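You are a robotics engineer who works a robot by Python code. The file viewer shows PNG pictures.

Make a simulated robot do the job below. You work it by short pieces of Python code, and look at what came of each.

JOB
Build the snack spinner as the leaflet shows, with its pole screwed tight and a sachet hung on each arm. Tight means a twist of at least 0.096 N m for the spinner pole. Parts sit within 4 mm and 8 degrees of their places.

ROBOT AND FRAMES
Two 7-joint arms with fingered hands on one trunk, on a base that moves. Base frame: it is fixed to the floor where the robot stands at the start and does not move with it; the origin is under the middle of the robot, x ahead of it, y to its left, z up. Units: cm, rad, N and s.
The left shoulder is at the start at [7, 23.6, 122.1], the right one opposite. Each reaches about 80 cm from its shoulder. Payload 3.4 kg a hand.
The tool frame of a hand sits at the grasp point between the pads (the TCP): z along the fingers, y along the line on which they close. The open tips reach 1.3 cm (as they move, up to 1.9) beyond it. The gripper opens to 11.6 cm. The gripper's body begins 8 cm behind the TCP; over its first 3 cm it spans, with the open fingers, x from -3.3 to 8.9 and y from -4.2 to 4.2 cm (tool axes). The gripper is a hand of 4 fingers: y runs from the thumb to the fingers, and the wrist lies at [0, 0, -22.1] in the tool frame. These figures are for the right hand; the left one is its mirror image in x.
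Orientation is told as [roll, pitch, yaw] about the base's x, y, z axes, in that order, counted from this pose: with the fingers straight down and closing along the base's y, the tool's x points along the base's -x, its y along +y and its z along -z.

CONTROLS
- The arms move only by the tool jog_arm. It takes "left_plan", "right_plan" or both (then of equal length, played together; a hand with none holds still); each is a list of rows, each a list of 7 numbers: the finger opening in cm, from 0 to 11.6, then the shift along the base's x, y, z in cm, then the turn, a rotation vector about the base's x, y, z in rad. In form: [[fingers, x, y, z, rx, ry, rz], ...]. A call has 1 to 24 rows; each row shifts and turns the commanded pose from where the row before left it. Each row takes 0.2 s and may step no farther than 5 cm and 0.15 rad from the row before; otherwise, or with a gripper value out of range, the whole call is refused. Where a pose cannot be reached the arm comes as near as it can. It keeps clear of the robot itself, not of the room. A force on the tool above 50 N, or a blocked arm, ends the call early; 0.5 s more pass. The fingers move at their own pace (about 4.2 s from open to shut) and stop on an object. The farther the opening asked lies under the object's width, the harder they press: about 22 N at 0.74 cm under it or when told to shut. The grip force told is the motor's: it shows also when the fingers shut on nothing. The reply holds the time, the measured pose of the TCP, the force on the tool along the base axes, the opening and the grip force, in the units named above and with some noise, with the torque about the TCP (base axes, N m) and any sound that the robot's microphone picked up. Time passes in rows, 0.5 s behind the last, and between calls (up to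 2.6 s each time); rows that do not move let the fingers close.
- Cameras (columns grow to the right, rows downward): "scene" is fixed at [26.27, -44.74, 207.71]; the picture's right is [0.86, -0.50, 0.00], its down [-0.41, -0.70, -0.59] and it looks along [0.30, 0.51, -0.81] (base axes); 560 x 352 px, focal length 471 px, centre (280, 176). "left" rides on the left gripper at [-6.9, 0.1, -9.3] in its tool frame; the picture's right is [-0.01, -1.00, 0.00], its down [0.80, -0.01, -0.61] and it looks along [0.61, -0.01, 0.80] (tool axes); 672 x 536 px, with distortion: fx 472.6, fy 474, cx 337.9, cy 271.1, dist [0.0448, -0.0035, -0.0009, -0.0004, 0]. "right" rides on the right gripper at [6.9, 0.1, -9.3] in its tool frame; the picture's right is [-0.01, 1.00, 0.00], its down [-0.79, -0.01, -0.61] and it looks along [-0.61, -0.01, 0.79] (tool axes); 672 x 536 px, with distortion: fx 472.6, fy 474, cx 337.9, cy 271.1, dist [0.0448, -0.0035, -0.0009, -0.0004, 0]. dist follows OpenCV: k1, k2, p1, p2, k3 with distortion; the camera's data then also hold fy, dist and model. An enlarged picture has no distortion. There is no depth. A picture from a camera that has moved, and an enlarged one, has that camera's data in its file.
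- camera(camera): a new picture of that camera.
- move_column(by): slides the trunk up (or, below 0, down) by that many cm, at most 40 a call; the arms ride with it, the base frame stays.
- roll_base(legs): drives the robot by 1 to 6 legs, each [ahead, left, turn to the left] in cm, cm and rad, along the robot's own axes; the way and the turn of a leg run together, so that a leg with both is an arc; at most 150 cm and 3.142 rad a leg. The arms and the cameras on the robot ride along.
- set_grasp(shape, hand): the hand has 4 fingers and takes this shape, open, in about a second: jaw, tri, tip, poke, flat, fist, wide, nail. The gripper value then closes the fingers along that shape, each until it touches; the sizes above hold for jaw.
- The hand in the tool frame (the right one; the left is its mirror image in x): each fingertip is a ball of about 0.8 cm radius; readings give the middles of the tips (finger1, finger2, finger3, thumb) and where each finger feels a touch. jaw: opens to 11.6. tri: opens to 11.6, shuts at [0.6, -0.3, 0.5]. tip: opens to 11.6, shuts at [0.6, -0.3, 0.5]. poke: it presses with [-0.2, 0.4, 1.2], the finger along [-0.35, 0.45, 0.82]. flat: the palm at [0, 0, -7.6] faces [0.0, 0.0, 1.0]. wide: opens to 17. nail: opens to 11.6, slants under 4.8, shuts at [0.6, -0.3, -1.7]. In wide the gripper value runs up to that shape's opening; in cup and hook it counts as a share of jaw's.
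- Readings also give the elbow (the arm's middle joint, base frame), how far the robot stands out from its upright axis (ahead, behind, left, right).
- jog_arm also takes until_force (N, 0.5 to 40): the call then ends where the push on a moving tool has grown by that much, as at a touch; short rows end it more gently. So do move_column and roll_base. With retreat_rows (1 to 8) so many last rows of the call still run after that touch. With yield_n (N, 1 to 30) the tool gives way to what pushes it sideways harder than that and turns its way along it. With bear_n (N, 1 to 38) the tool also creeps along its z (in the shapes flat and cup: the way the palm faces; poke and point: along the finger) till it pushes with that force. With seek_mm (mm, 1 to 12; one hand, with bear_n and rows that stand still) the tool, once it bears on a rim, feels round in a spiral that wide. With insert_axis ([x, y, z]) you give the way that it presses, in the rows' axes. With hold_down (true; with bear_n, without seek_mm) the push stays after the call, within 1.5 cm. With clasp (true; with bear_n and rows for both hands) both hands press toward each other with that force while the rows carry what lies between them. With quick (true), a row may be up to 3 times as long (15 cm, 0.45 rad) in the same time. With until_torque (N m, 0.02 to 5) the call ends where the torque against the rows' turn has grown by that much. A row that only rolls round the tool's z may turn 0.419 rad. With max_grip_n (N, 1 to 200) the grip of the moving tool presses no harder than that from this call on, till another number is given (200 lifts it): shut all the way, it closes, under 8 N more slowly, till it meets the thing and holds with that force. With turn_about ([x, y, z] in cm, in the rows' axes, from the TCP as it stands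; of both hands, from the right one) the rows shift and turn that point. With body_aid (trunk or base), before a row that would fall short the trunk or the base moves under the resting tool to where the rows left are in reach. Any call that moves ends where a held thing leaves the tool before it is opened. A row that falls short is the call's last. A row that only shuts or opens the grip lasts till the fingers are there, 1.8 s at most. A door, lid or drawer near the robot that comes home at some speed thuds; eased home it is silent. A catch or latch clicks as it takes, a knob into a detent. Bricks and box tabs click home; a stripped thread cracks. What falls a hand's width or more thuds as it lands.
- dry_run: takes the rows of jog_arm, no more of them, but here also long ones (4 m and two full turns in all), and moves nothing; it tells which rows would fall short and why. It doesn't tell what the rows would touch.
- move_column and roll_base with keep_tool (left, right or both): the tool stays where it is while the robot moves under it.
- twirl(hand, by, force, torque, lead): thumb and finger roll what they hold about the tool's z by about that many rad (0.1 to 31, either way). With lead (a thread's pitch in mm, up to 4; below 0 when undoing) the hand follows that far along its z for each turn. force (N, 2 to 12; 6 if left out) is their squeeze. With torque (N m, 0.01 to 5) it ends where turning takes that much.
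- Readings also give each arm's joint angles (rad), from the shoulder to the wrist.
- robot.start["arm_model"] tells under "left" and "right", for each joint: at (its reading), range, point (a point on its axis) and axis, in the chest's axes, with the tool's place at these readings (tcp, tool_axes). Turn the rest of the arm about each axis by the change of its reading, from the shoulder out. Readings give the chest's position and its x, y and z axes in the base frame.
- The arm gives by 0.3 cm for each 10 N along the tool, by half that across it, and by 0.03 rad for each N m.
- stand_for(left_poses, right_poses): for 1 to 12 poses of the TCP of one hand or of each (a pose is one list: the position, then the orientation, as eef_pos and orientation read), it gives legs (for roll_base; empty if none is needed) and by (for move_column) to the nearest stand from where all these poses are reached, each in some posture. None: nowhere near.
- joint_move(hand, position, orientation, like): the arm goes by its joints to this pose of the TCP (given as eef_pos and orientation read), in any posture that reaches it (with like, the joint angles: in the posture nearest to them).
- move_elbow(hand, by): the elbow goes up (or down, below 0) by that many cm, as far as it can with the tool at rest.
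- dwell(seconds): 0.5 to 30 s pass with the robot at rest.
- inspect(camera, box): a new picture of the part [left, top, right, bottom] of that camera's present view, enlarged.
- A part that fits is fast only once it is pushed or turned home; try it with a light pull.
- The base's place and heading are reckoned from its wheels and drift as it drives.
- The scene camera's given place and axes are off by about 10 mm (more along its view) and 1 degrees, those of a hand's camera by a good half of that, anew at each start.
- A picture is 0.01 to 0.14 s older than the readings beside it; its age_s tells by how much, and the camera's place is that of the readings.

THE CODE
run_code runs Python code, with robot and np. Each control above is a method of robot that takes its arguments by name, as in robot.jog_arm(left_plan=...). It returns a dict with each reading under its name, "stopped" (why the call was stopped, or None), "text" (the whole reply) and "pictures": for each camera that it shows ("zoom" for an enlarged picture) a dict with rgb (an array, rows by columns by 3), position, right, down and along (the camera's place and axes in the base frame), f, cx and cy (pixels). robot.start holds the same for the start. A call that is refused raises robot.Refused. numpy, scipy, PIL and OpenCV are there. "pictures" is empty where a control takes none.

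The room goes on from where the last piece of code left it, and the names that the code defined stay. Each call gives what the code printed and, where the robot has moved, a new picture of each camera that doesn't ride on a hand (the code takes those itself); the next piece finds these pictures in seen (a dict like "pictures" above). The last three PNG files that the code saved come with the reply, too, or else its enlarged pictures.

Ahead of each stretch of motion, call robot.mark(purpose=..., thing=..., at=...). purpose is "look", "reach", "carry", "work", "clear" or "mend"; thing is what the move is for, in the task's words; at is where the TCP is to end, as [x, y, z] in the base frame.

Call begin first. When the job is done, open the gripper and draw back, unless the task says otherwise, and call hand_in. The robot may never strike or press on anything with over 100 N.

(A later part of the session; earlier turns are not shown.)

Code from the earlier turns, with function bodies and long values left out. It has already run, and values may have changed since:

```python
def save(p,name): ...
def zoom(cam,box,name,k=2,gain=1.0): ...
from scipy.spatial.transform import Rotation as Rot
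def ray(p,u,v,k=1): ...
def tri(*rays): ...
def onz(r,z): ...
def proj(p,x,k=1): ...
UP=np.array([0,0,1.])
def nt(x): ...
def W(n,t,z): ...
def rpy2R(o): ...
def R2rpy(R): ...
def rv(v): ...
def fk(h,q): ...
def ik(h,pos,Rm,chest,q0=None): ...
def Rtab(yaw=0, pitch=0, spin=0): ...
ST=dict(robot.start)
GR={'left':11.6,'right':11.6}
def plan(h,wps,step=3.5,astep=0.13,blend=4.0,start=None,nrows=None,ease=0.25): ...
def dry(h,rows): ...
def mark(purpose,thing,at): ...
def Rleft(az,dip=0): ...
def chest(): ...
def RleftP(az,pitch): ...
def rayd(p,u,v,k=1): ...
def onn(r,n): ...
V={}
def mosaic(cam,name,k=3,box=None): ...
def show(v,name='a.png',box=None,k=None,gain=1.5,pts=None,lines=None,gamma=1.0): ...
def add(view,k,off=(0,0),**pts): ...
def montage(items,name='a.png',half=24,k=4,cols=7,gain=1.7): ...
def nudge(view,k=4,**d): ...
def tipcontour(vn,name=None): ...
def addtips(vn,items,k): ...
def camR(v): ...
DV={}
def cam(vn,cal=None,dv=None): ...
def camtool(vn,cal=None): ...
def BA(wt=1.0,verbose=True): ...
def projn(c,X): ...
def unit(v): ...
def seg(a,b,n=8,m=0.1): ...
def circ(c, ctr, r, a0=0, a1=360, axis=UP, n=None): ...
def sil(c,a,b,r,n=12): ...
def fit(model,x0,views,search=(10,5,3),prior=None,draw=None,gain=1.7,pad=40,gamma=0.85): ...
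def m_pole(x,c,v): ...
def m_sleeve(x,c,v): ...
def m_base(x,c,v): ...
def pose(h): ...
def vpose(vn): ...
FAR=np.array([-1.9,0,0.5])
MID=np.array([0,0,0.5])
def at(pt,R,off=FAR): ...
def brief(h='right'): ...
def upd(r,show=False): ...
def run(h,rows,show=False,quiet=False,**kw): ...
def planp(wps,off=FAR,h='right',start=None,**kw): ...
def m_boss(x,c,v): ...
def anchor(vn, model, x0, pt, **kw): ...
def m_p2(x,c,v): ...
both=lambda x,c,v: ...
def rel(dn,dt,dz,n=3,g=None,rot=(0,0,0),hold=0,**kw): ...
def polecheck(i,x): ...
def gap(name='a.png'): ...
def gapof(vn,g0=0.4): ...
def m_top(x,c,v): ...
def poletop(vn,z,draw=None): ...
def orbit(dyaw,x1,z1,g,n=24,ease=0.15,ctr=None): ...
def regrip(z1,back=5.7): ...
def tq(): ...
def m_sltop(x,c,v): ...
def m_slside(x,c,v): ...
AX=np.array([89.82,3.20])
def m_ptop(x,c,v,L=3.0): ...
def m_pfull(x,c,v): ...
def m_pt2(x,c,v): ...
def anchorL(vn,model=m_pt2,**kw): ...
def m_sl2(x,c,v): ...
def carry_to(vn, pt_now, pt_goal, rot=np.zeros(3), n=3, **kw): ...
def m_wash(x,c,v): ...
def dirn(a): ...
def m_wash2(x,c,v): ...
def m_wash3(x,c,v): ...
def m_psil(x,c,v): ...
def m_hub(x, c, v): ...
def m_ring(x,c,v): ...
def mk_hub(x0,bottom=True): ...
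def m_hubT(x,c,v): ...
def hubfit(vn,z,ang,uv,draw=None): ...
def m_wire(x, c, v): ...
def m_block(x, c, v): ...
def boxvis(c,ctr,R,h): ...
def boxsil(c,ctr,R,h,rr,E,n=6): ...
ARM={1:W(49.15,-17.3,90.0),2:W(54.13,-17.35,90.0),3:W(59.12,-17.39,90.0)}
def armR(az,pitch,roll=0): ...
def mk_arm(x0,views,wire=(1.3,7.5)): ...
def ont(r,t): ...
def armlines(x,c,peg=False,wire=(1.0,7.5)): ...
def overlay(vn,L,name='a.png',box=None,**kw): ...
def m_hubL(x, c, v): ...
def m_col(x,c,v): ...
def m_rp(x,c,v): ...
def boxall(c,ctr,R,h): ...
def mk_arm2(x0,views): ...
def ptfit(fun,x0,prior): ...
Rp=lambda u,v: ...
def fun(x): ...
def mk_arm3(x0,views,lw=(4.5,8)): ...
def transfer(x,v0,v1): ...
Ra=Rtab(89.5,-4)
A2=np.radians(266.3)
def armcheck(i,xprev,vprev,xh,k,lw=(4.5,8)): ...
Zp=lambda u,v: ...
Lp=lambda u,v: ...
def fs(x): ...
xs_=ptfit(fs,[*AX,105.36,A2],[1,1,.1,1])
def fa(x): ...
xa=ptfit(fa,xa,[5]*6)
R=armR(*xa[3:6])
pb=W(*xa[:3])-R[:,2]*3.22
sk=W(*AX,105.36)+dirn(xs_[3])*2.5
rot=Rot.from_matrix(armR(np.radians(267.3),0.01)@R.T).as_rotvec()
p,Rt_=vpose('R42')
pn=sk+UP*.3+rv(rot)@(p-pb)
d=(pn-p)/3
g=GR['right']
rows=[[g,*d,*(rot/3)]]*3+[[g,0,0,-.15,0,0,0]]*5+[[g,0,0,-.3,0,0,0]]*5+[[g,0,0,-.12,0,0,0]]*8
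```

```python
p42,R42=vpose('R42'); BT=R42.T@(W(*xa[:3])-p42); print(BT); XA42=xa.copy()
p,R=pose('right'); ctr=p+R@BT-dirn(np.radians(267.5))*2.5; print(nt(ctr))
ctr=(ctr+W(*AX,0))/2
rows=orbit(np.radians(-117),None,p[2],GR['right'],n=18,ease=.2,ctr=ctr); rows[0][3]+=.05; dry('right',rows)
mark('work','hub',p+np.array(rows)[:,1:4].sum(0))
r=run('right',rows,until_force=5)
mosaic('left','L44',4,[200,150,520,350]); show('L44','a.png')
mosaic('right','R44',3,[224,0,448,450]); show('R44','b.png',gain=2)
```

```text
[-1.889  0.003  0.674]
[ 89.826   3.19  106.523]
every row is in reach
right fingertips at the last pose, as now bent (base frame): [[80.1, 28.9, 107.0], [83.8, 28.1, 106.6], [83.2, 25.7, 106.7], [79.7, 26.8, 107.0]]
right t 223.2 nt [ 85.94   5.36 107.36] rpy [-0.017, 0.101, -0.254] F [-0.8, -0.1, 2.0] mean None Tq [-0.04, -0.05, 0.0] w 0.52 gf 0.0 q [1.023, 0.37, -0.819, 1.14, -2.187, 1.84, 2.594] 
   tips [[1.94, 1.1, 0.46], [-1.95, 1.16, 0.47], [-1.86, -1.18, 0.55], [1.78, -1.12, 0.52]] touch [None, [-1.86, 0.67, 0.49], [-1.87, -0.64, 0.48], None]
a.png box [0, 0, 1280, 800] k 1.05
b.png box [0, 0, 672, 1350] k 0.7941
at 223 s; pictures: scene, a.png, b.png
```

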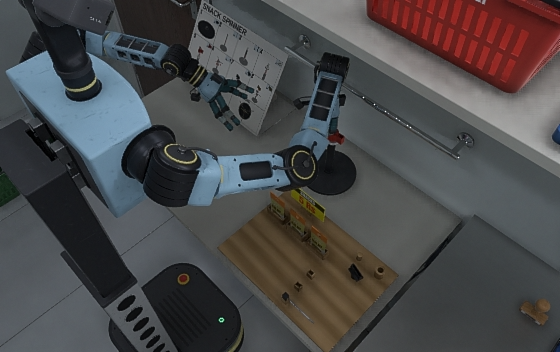

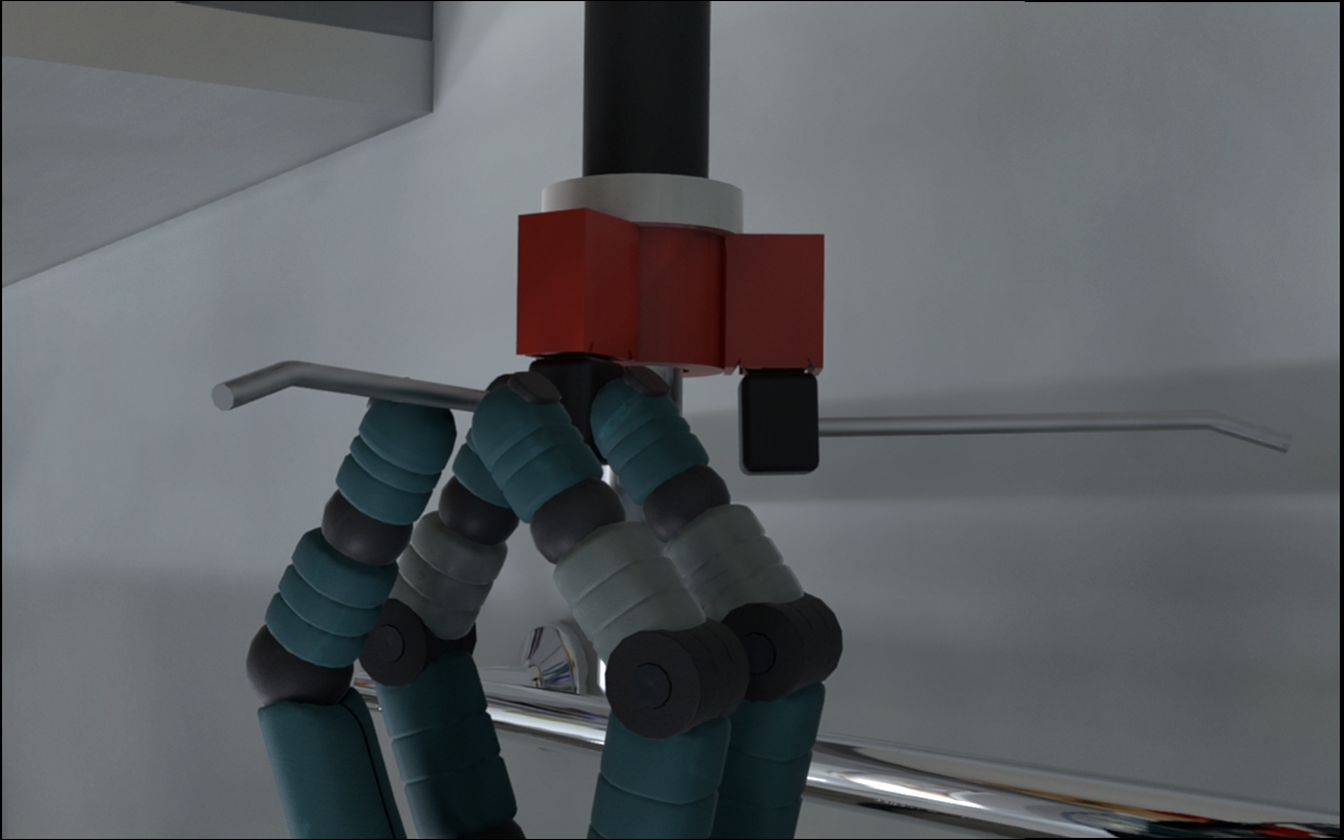

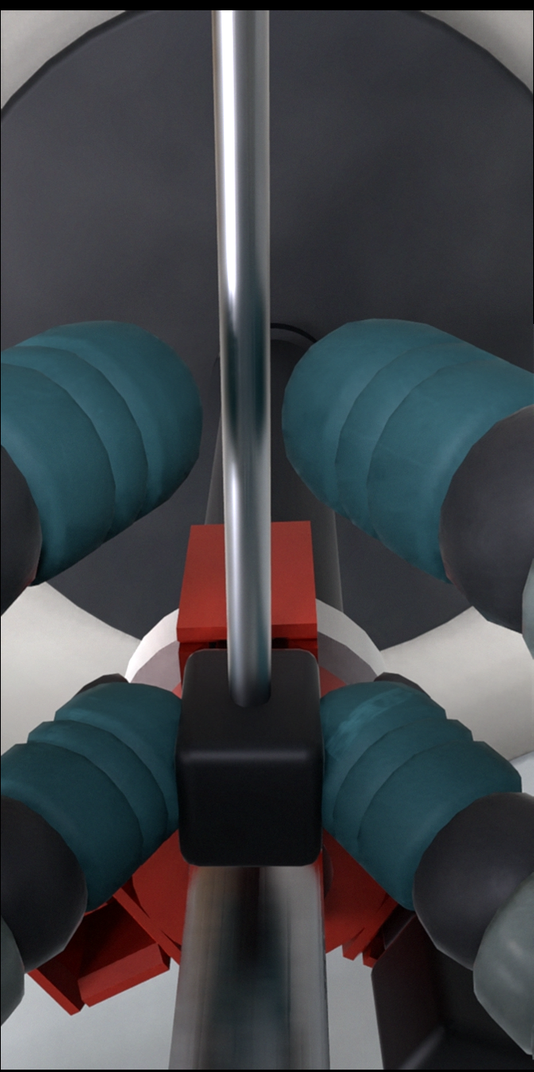

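```python
def release(g,minhalf):
    run('right',[[g,0,0,0,0,0,0]],quiet=True)
    for i in range(3):
        if ST.get('right_touch') or np.abs(np.array(ST['right_fingertips'])[:,1]).min()<minhalf: upd(robot.dwell(seconds=0.5))
        else: break
    brief(); assert not ST.get('right_touch')
p,R=pose('right'); m0=p+R@FAR; u=dirn(np.radians(150)); mark('clear','spinner arm',p+UP*4+u*4)
release(3.2,1.9)
mark('reach','spinner arm',at(ARM[1],Ra))
rows=planp([(m0+UP*3.2+u*1.0,R),(m0+UP*4+dirn(np.radians(175))*6,Rtab(-20,-5)),(ARM[1]+W(6,-1,12),Rtab(80,-4)),(ARM[1]+UP*3,Ra,3.2)],FAR,blend=3,astep=.135,step=3.8); print(len(rows)); dry('right',rows)
r=run('right',rows)
mosaic('right','R45',3,[224,0,448,400]); overlay('R45',armlines([*nt(ARM[1])[:2],89.9,np.radians(-90.5),.04],cam('R45')),gain=2.2,gamma=.8)
mosaic('left','L45',5,[200,150,420,350]); PZ=(108,111); anchorL('L45',m_col); HA0=np.radians(150)
xh=fit(m_hubL,[*AX,105.36,np.radians(151),0,0],['L45'],search=(8,5,3),prior=[.03,.03,1,1,.02,.02],draw='b'); print(np.degrees(xh[3]))
```

```text
right t 225.2 nt [ 85.96   5.33 107.32] rpy [-0.016, 0.103, -0.254] F [0.1, 0.0, 0.3] mean [0.45, -0.33, -0.19] Tq [0.0, -0.01, -0.01] w 3.07 gf 0.0 q [1.021, 0.372, -0.819, 1.141, -2.187, 1.84, 2.594] 
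   tips [[1.9, 2.37, 0.51], [-1.93, 2.32, 0.46], [-1.88, -2.2, 0.48], [1.82, -2.41, 0.47]] touch None
24
every row is in reach
right fingertips at the last pose, as now bent (base frame): [[50.5, -8.4, 93.5], [49.7, -4.7, 93.2], [54.1, -3.5, 93.2], [55.1, -7.1, 93.5]]
right t 231.0 nt [ 48.97 -19.34  93.95] rpy [0.002, 0.067, 1.827] F [-0.5, 0.6, -0.3] mean None Tq [0.0, 0.04, 0.02] w 3.12 gf 0.0 q [0.421, 1.843, -1.484, 2.236, -2.243, 0.67, 0.778] 
   tips [[1.9, 2.37, 0.51], [-1.92, 2.47, 0.47], [-1.87, -2.37, 0.49], [1.82, -2.41, 0.47]] touch None
a.png box [0, 0, 672, 1200] k 0.8933
fit [ 0.173 -0.053] med 0.46 sd [0.007 0.006]
fit [ 89.822   3.189 105.379   2.588   0.002   0.004] med 0.27 sd [0.022 0.031 0.018 0.003 0.002 0.009]
b.png box [585, 210, 1026, 464] k 2.0408
148.26466215058042
at 231 s; pictures: scene, a.png, b.png
```

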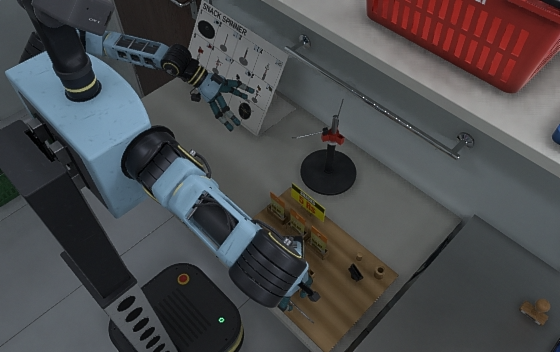

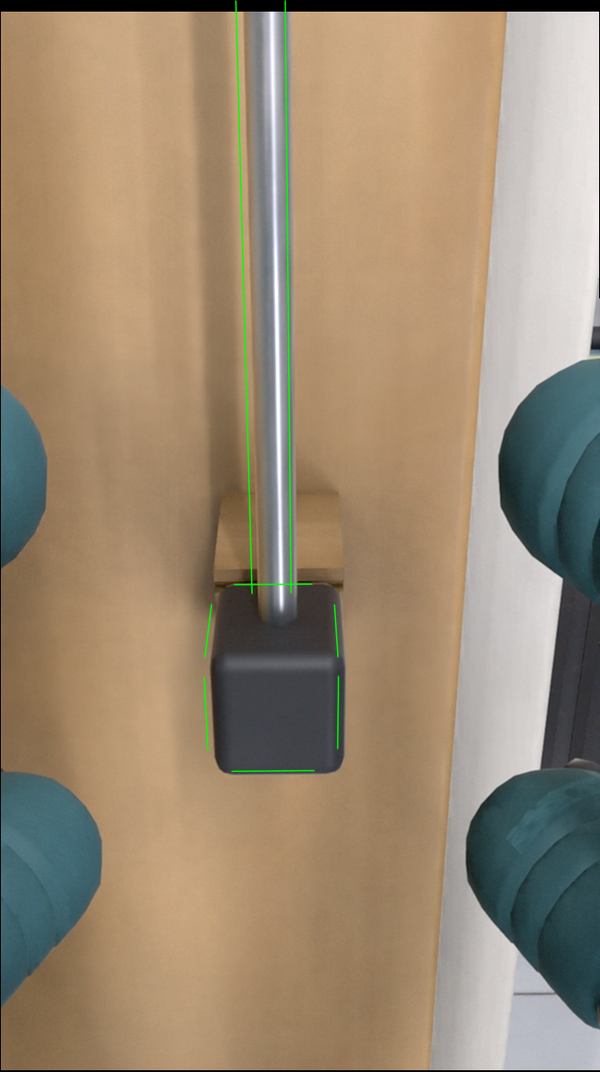

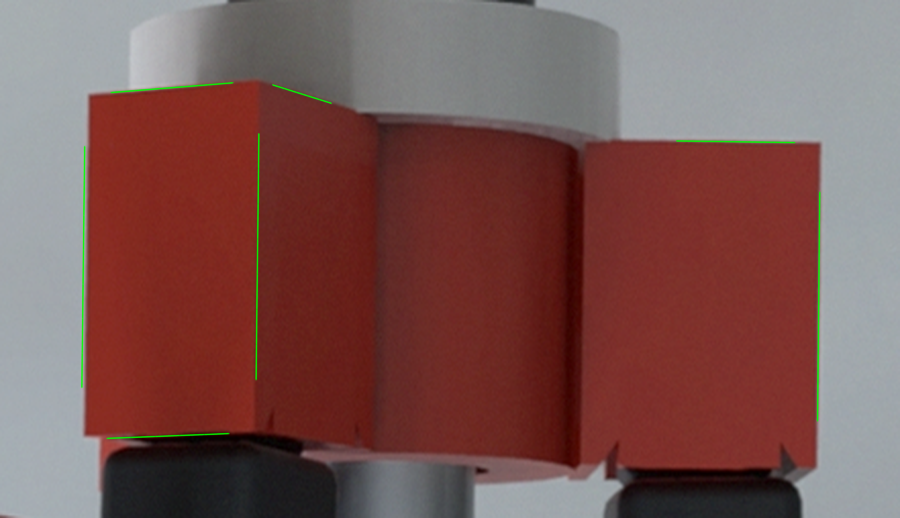

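```python
r=run('right',planp([(W(49.085,-17.29,90.1),Ra,2.8)],FAR,step=1.1,start=vpose('R45')))
mosaic('right','R46',3,[224,0,448,400])
a=V['R46']['rgb'].astype(float).mean(2); row=a[1000:1040].mean(0); dk=np.where(row[180:460]<(row[190:215].mean()+row[290:340].mean())/2)[0]+180; print('block px',dk.min(),dk.max())
assert abs((dk.min()+dk.max())/2-320)<22
r=run('right',[[0.65,0,0,0,0,0,0]]*2,max_grip_n=14)
assert ST['right_touch'][1] and ST['right_touch'][2]
A2=np.radians(269); SK=W(*AX,0)+dirn(A2)*2.5; Rq=Rtab(89,-6.2)
mark('carry','spinner arm',at(SK+UP*106.6,Rq))
p,R=pose('right'); f0=p+R@FAR
rows=planp([(f0+UP*7,R),(f0+W(9,2,14),R),(SK+dirn(np.radians(225))*7+UP*110,Rq),(SK+UP*109.6,Rq)],FAR,blend=4,step=3.2); print(len(rows)); dry('right',rows)
r=run('right',rows)
mosaic('right','R47',3,[224,0,448,450]); mosaic('left','L47',5,[200,150,420,350]); PZ=(108.2,111.3); anchorL('L47',m_col)
show('R47','a.png',[150,520,520,880],gain=2.5,gamma=.8); show('R47','b.png',gain=2); show('L47','c.png',[300,180,1050,850])
```

```text
right t 232.3 nt [ 49.   -19.16  90.76] rpy [-0.002, 0.074, 1.825] F [0.0, 0.2, 1.0] mean None Tq [0.01, 0.0, 0.01] w 2.79 gf 0.1 q [0.405, 1.733, -1.517, 2.149, -2.339, 0.656, 0.855] 
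   tips [[1.91, 2.15, 0.43], [-1.92, 2.14, 0.51], [-1.92, -2.24, 0.28], [1.75, -2.19, 0.52]] touch None
block px 230 415
right t 233.4 nt [ 48.97 -19.16  90.76] rpy [-0.002, 0.075, 1.825] F [-1.0, 0.0, 0.3] mean [-0.02, 0.08, -0.02] Tq [-0.08, -0.02, -0.03] w 1.12 gf 13.6 q [0.405, 1.733, -1.517, 2.149, -2.344, 0.66, 0.86] 
   tips [[1.88, 0.16, -0.06], [-1.89, 1.27, 0.39], [-1.85, -1.32, 0.39], [1.84, -0.71, 0.06]] touch [None, [-1.88, 0.66, 0.39], [-1.84, -0.69, 0.44], None]
23
every row is in reach
right fingertips at the last pose, as now bent (base frame): [[87.3, 20.1, 110.4], [85.5, 23.5, 109.6], [87.9, 24.1, 109.6], [88.2, 20.4, 110.3]]
right t 238.9 nt [ 89.79  -1.25 110.14] rpy [-0.004, 0.105, 1.809] F [-0.2, 0.0, 0.1] mean None Tq [-0.01, -0.01, 0.02] w 1.13 gf 13.9 q [1.208, 0.476, -1.045, 1.061, -2.124, 1.744, 0.468] 
   tips [[1.86, 0.16, -0.17], [-1.89, 1.27, 0.39], [-1.85, -1.32, 0.39], [1.87, -0.86, 0.21]] touch [None, [-1.88, 0.65, 0.43], [-1.73, -0.76, 0.37], None]
fit [ 0.264 -0.094] med 0.39 sd [0.006 0.007]
a.png box [150, 520, 520, 880] k 2.9778
b.png box [0, 0, 672, 1350] k 0.7941
c.png box [300, 180, 1050, 850] k 1.6
at 239 s; pictures: scene, a.png, b.png, c.png
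```

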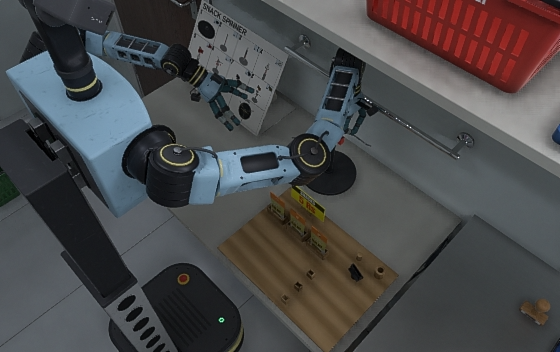

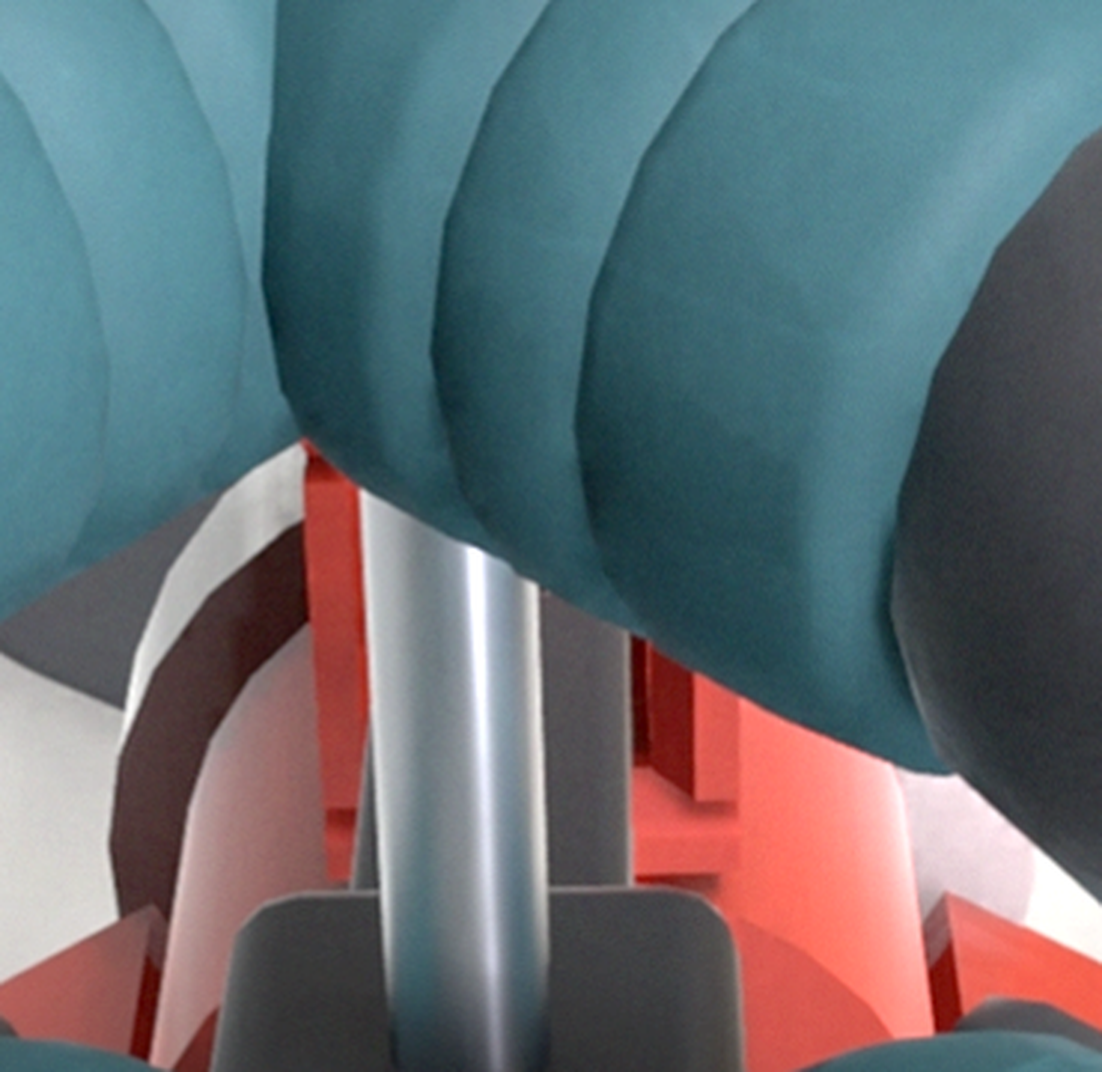

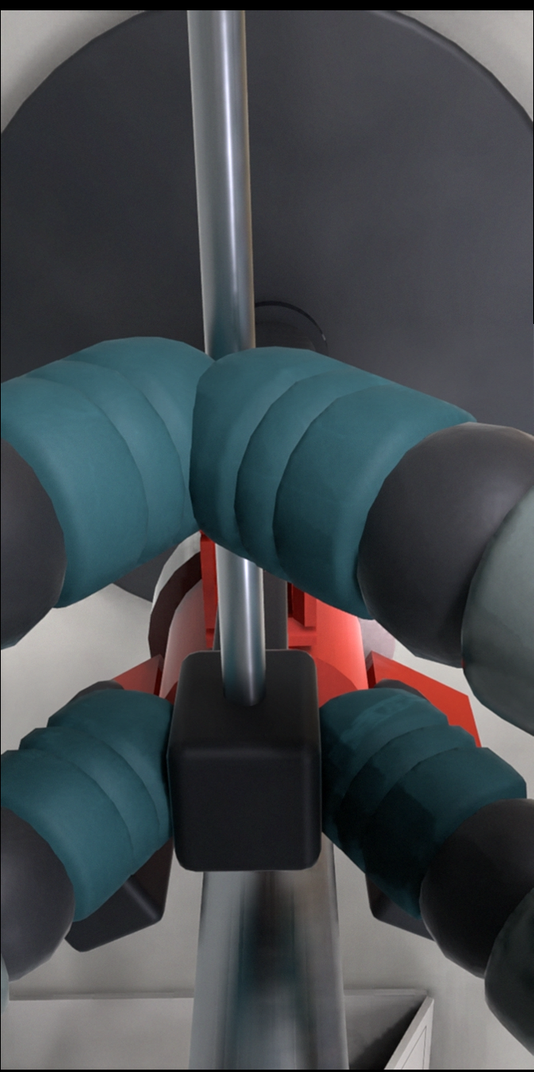

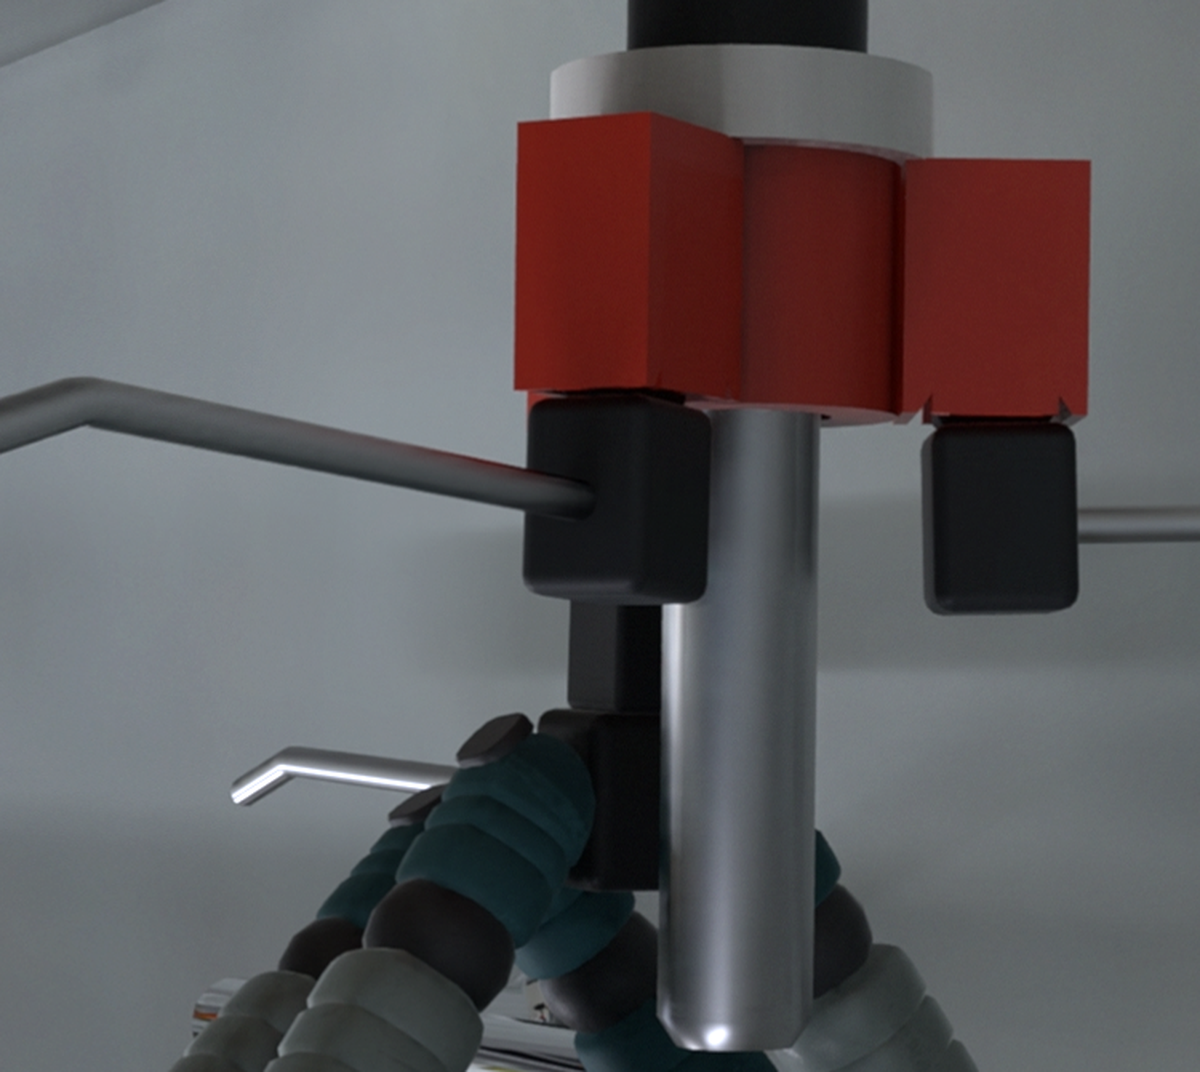

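```python
def fs(x):
    o=W(*x[:3]); u=dirn(x[3]); w=np.cross(UP,u); P=lambda a,b,c=0: o+u*a+w*b+UP*c
    Q=lambda k,a,b,c: o+dirn(x[3]+k*2*np.pi/3)*a+np.cross(UP,dirn(x[3]+k*2*np.pi/3))*b+UP*c
    return [('R47',P(1.56,-.746),Zp(738,871)),('R47',P(1.56,.746),Zp(329,879)),('R47',np.array([P(1,.746),P(3,.746)]),Zp(304,485)),('R47',Q(1,1.56,-.746,-2.6),Zp(155,905)),('R47',Q(-1,1.56,.746,-2.6),Zp(946,894))]
xs_=ptfit(fs,[*AX,105.4,A2],[1,1,.05,1]); print(np.degrees(xs_[3]))
DV['R47']=np.r_[W(*AX,105.4)-W(*xs_[:3]),0,0,0]
def fa(x):
    R=armR(*x[3:6]); o=W(*x[:3]); P=lambda *a: o+R@np.array(a); px,py,pb=.6,.4,3.22; wl=np.array([P(1,0,0),P(6,0,0)]); ln=lambda a,b: np.array([P(*a),P(*b)])
    return [('R47',wl,Rp(216.5,15)),('R47',wl,Zp(452,600)),('R47',wl,Zp(468,1000)),('R47',P(-.66,0,.93),Rp(247,870)),('R47',ln((.66,1,-.96),(.66,-1,-.96)),Zp(490,888)),
      ('R47',ln((px-.08,-py,-pb),(px-.08,-py,0)),Zp(632,700)),('R47',ln((px-.08,py,-pb),(px-.08,py,0)),Zp(352,860)),
      ('L47',P(8.3,0,0),Lp(290,763)),('L47',P(9.85,0,.47),Lp(237,798)),('L47',ln((0,0,0),(0,0,-3)),Lp(627,610)),('L47',P(0,0,-1),Lp(625,710))]
xa=ptfit(fa,XA42,[5]*6); print(np.degrees(xa[3:6]))
R=armR(*xa[3:6]); pb=W(*xa[:3])-R[:,2]*3.22; sk=W(*AX,105.4)+dirn(xs_[3])*2.5; print('peg bottom',nt(pb),'socket',nt(sk))
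```

```text
ptfit [ 90.027   3.214 105.39    4.703] res [ 0.5  0.6 -0.4  0.2 -0.1 -0.1 -0.2 -0.1 -0.9]
269.44287910681396
ptfit [ 89.866   0.476 109.418   4.704   0.027  -0.008] res [-1.6 -0.2 -0.1 -0.8 -1.  -1.7 -1.8 -0.5  3.9  1.8  5.9 -1.3  5.7 -5.9 -0. ]
[269.495   1.556  -0.463]
peg bottom [ 89.841   0.564 106.199] socket [ 89.796   0.7   105.4  ]
at 239 s; pictures: none, as the robot has not moved
```

```python
rot=Rot.from_matrix(armR(np.radians(269.5),0.012)@R.T).as_rotvec()
p,Rt_=vpose('R47'); pn=sk+W(-.03,-.03,.3)+rv(rot)@(p-pb); d=(pn-p)/3; g=GR['right']
rows=[[g,*d,*(rot/3)]]*3+[[g,0,0,-.15,0,0,0]]*5+[[g,0,0,-.3,0,0,0]]*5+[[g,0,0,-.12,0,0,0]]*8
r=run('right',rows,until_force=4)
mosaic('left','L48',5,[200,150,420,350]); show('L48','a.png',[200,180,1050,850],k=1)
mosaic('right','R48',3,[224,0,448,450]); show('R48','b.png',gain=2)
show('R3','c.png',[760,320,990,580],gain=2.5,gamma=.8)
```

```text
STOPPED: stopped in row 20 (right hand): the force on the tool changed by as much as was asked; the commanded pose now lies on the row's line, as far along as the tool got
>> stopped in row 20 (right hand): the force on the tool changed by as much as was asked; the commanded pose now lies on the row's line, as far along as the tool got
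right t 243.4 nt [ 89.73  -1.07 107.09] rpy [-0.006, 0.119, 1.809] F [0.2, -1.1, 0.8] mean None Tq [0.02, 0.01, -0.01] w 1.16 gf 14.0 q [1.168, 0.463, -1.072, 1.037, -2.145, 1.686, 0.473] 
   tips [[1.86, 0.16, -0.17], [-1.89, 1.27, 0.39], [-1.85, -1.32, 0.39], [1.87, -0.86, 0.21]] touch [None, [-1.96, 0.63, 0.41], [-1.82, -0.69, 0.36], None]
a.png box [200, 180, 1050, 850] k 1
b.png box [0, 0, 672, 1350] k 0.7941
c.png box [760, 320, 990, 580] k 4.1231
at 244 s; pictures: scene, a.png, b.png, c.png
```

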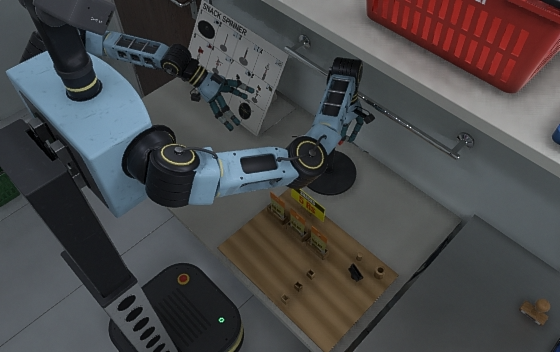

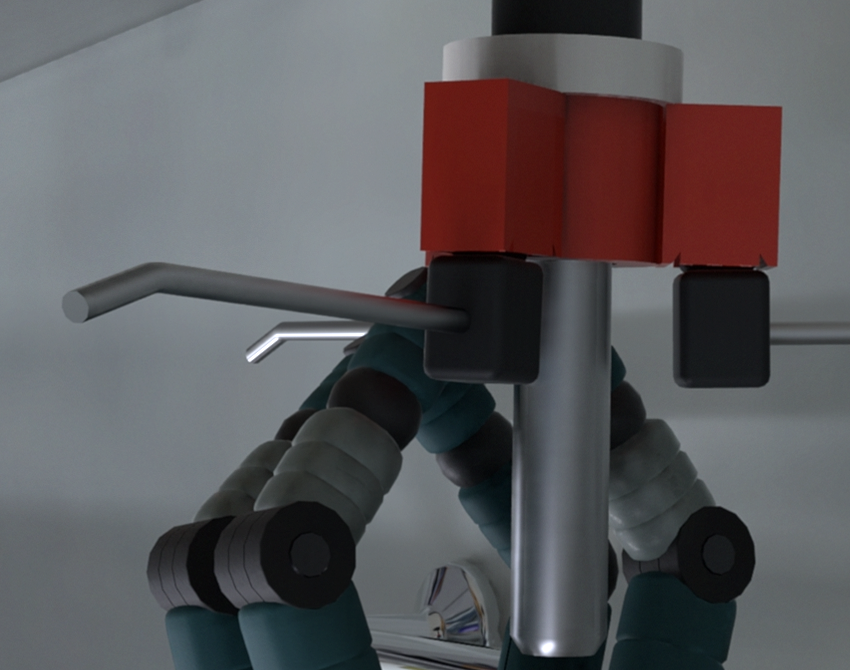

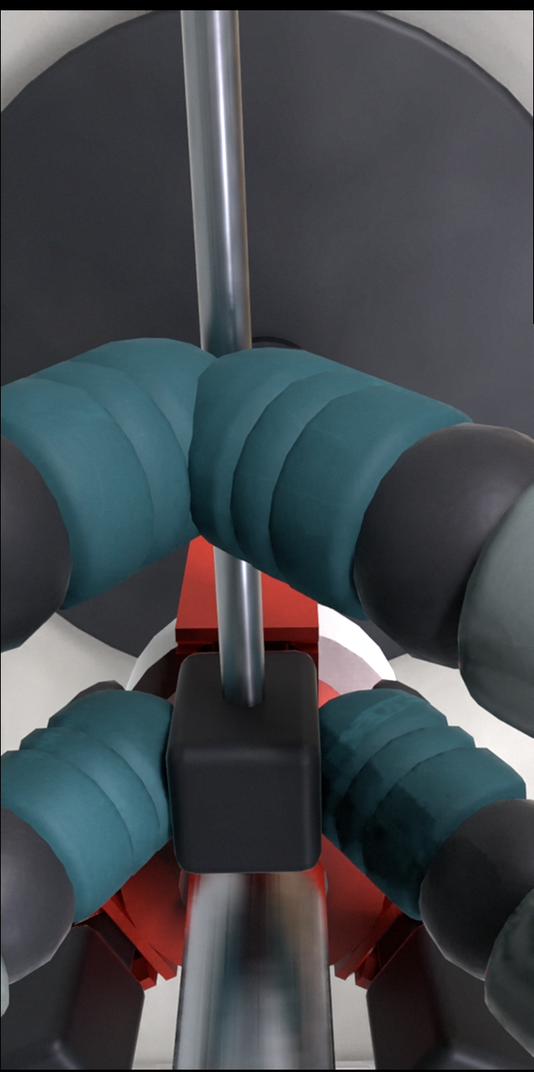

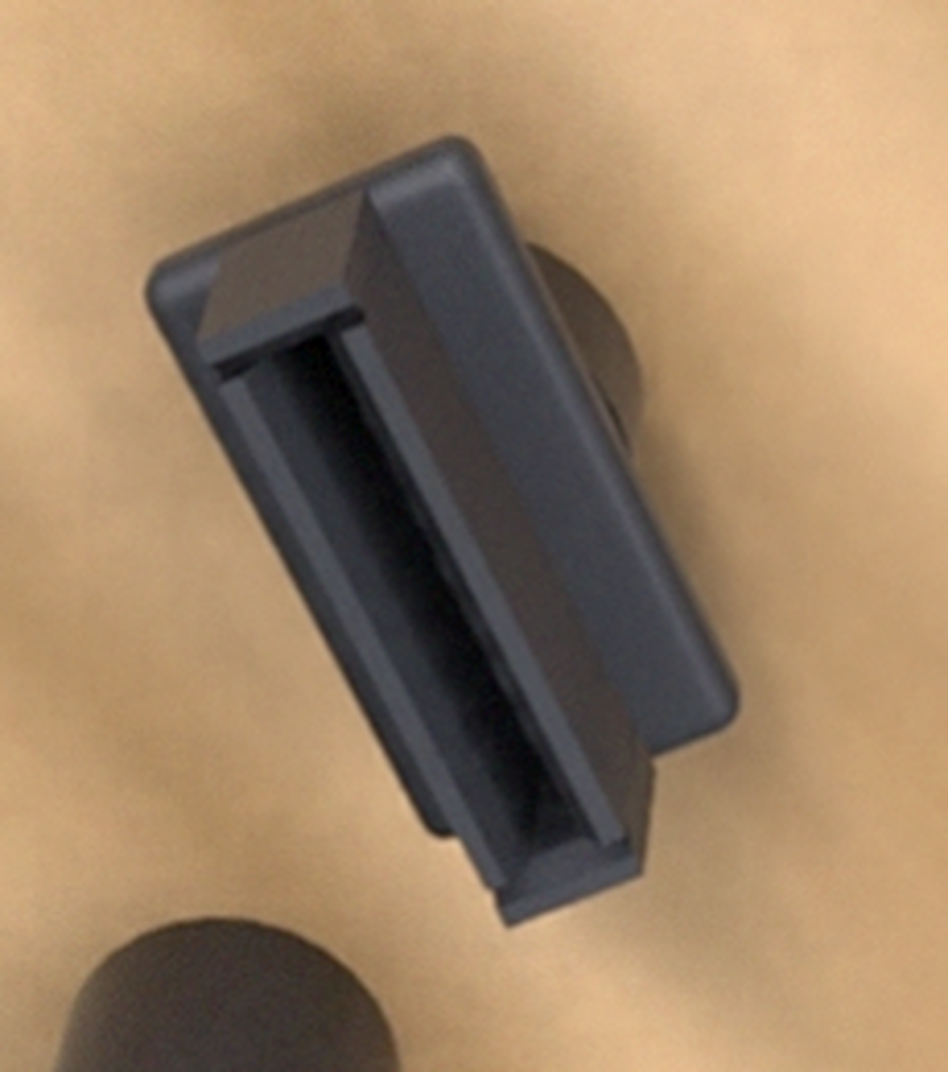

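```python
show('R2','a.png',[1240,630,1460,790],k=5,gain=2.5,gamma=.8); show('R4','b.png',[1020,130,1240,400],k=3.9,gain=2.5,gamma=.8)
mosaic('left','L48c',6,[0,50,112,139]); show('L48c','c.png',gain=2.5,gamma=.8)
```

```text
a.png box [1240, 630, 1460, 790] k 5
b.png box [1020, 130, 1240, 400] k 3.9
c.png box [0, 0, 672, 534] k 2.0
at 244 s; pictures: a.png, b.png, c.png
```

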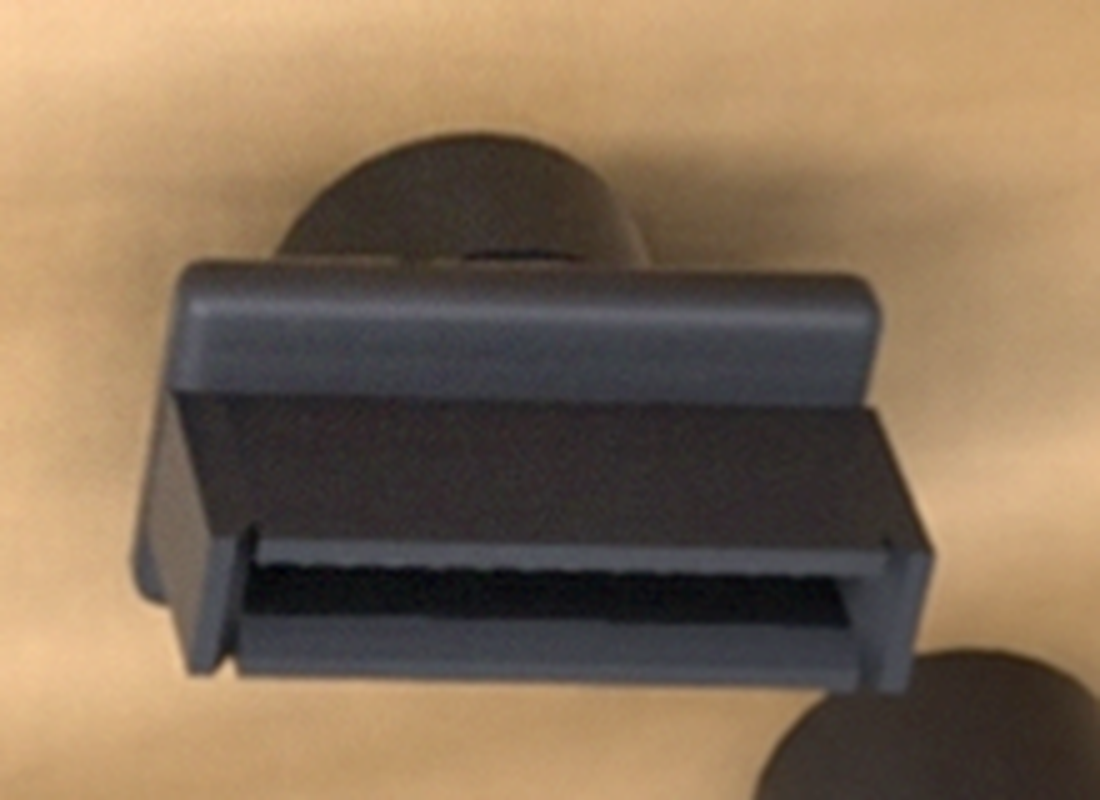

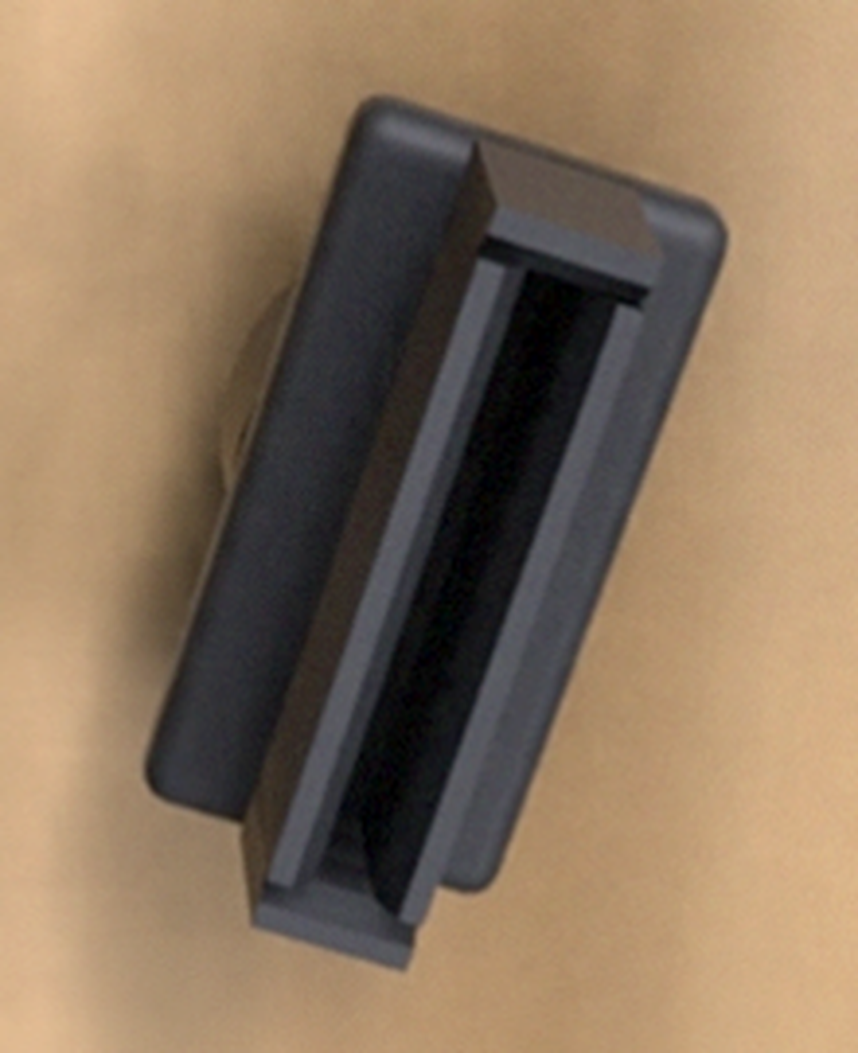

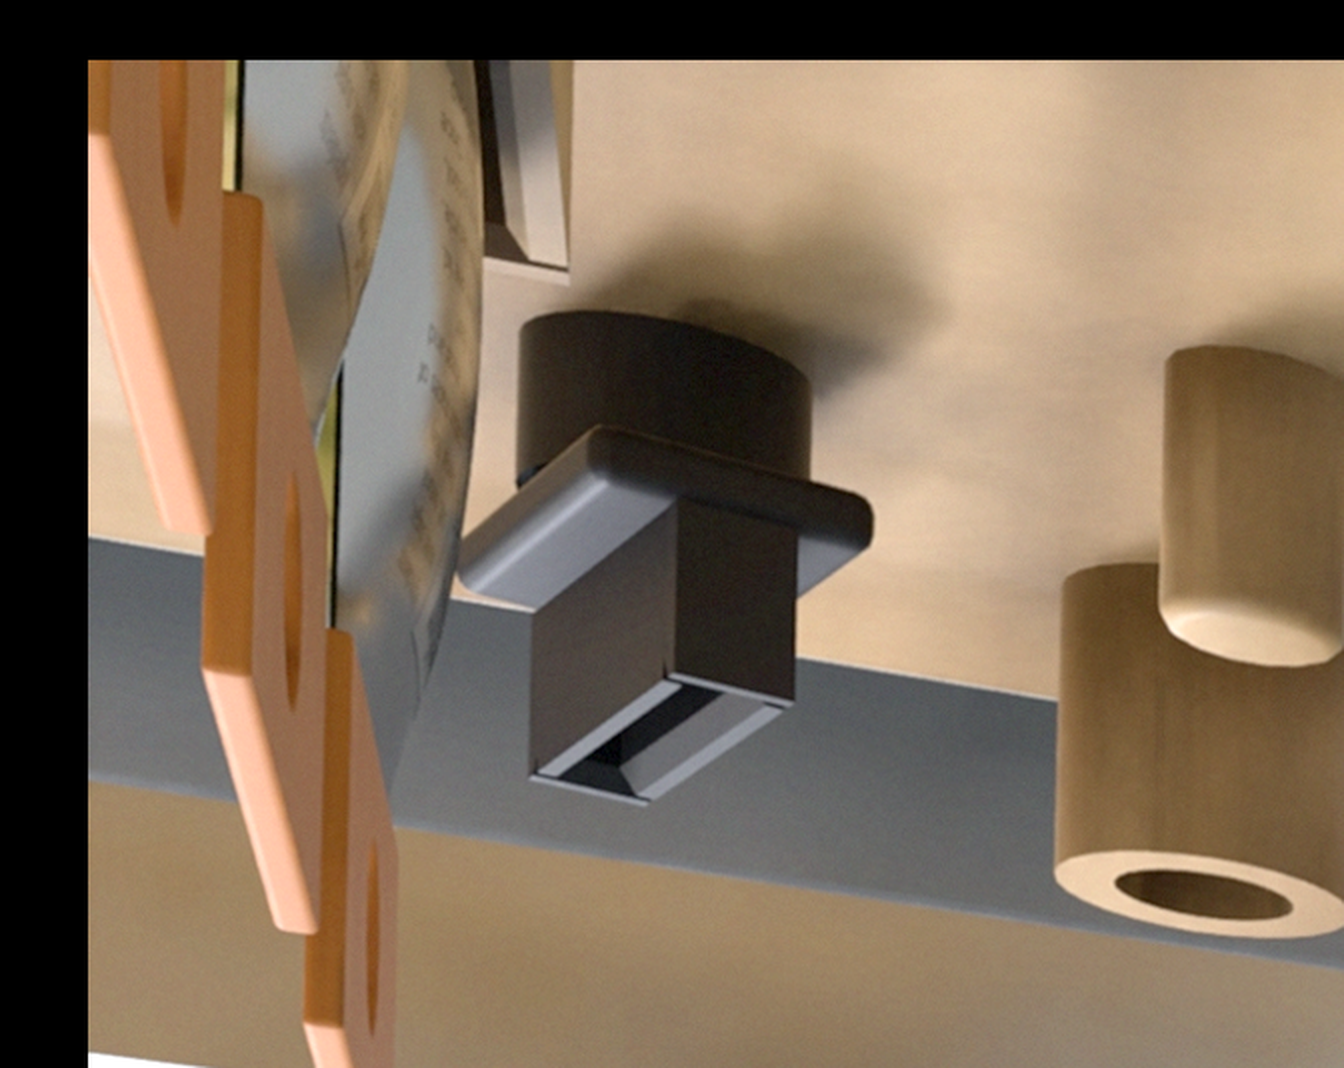

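```python
a3=lambda u,v: np.array([u,v])/4.1231+[760,320]; a2=lambda u,v: np.array([u,v])/5+[1240,630]; a4=lambda u,v: np.array([u,v])/3.9+[1020,130]; al=lambda u,v: np.array([u,v])/2
def fc(x):
    o=W(*x[:3]); u=dirn(x[3]); w=np.cross(UP,u); P=lambda a,b,c=0: o+u*a*x[4]+w*b*x[5]-UP*c*x[6]
    return [('R3',P(-1,-1),a3(198,343)),('R3',P(-1,1),a3(348,281)),('R3',P(1,1),a3(643,873)),('R3',P(1,-1),a3(508,925)),('R3',P(-1,1,1),a3(370,190)),
            ('R2',P(-1,1),a2(215,536)),('R2',P(-1,-1),a2(189,673)),('R2',P(1,1),a2(936,551)),('R2',P(1,-1),a2(908,693)),('R2',P(1,1,1),a2(873,408)),('R2',P(-1,1,1),a2(172,390)),
            ('R4',P(-1,-1),a4(497,207)),('R4',P(-1,1),a4(662,259)),('R4',P(1,1),a4(408,970)),('R4',P(1,-1),a4(252,924))]
xc=ptfit(fc,[67.3,-26,90.5,np.radians(73),2.3,.5,1.6],[5]*7); print(np.degrees(xc[3]))
c=cam('L48c'); o=W(*xc[:3]); dd=(o-c['position'])@c['along']/c['f']/2
print('cup width',293*dd*np.cos(np.arctan((c['cx']-332)/c['f'])),'box h',185*dd*.96,'plate',50*dd*.96)
```

```text
ptfit [ 67.79  -25.988  90.198   1.265   2.159   0.505   1.575] res [ 0.2 -0.2 -0.8 -0.2  0.5  0.  -0.4  0.7 -0.6 -0.1 -0.3 -0.2  0.   0.2 -0.2 -0.  -1.5 -0.8  0.2 -0.3  0.2  0.2  0.1  0.2  0.3  1.  -0.3  0.3 -0.1 -0. ]
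72.49008565143401
cup width 2.3869150819352636 box h 1.6856964862046797 plate 0.45559364492018367
at 244 s; pictures: none, as the robot has not moved
```

```python
p,R=pose('right'); m0=p+R@MID; u=dirn(np.radians(269)); mark('clear','spinner arm',p+UP*4+u*4)
release(3.2,1.9)
Rc=Rtab(72.5); CL=W(xc[0],xc[1],89.7)
mark('reach','sign clip',at(CL,Rc,MID))
rows=planp([(m0+UP*3.4+u*1.0,R),(m0+UP*3.8+dirn(np.radians(225))*8,R),(CL+UP*11+W(2,1,0),Rtab(75)),(CL+UP*3,Rc,3.0)],MID,blend=3); print(len(rows)); dry('right',rows)
r=run('right',rows)
mosaic('right','R49',3,[224,0,448,400])
def m_clip(x,c,v):
    R=armR(*x[3:6]); o=W(*x[:3]); P=lambda a,b,z=0: o+R@np.array([a,b,z]); a,b=2.16,.505
    L=[seg(P(-a,s*b),P(a,s*b),12,.12) for s in(1,-1)]+[seg(P(s*a,b),P(s*a,-b),6,.15) for s in(1,-1)]
    return L+[seg(P(-a,b,-1.58),P(-a,-b,-1.58),5,.15)]
x=fit(m_clip,[*xc[:4],0,0],['R49'],search=(),draw='a',gain=2.5,pad=200)
```

```text
right t 244.9 nt [ 89.71  -1.08 107.07] rpy [-0.006, 0.119, 1.809] F [0.2, 0.4, 0.4] mean [-0.03, 0.2, 0.36] Tq [0.02, -0.01, 0.0] w 3.14 gf 0.0 q [1.168, 0.463, -1.072, 1.038, -2.147, 1.686, 0.475] 
   tips [[1.92, 2.33, 0.43], [-1.91, 2.44, 0.49], [-1.93, -2.38, 0.47], [1.82, -2.32, 0.3]] touch None
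17
every row is in reach
right fingertips at the last pose, as now bent (base frame): [[69.7, -9.4, 92.7], [69.8, -5.6, 92.6], [74.6, -5.9, 92.6], [74.4, -9.5, 92.7]]
right t 249.6 nt [ 67.74 -26.06  93.13] rpy [-0.007, -0.003, 1.529] F [0.1, -0.5, 0.2] mean None Tq [0.04, -0.04, -0.01] w 2.89 gf 0.1 q [0.461, 1.382, -1.0, 1.511, -1.735, 1.028, 0.412] 
   tips [[1.89, 2.28, 0.49], [-1.93, 2.29, 0.33], [-1.87, -2.25, 0.53], [1.88, -2.27, 0.5]] touch None
a.png box [71, 91, 602, 1012] k 0.8686
at 250 s; pictures: scene, a.png
```

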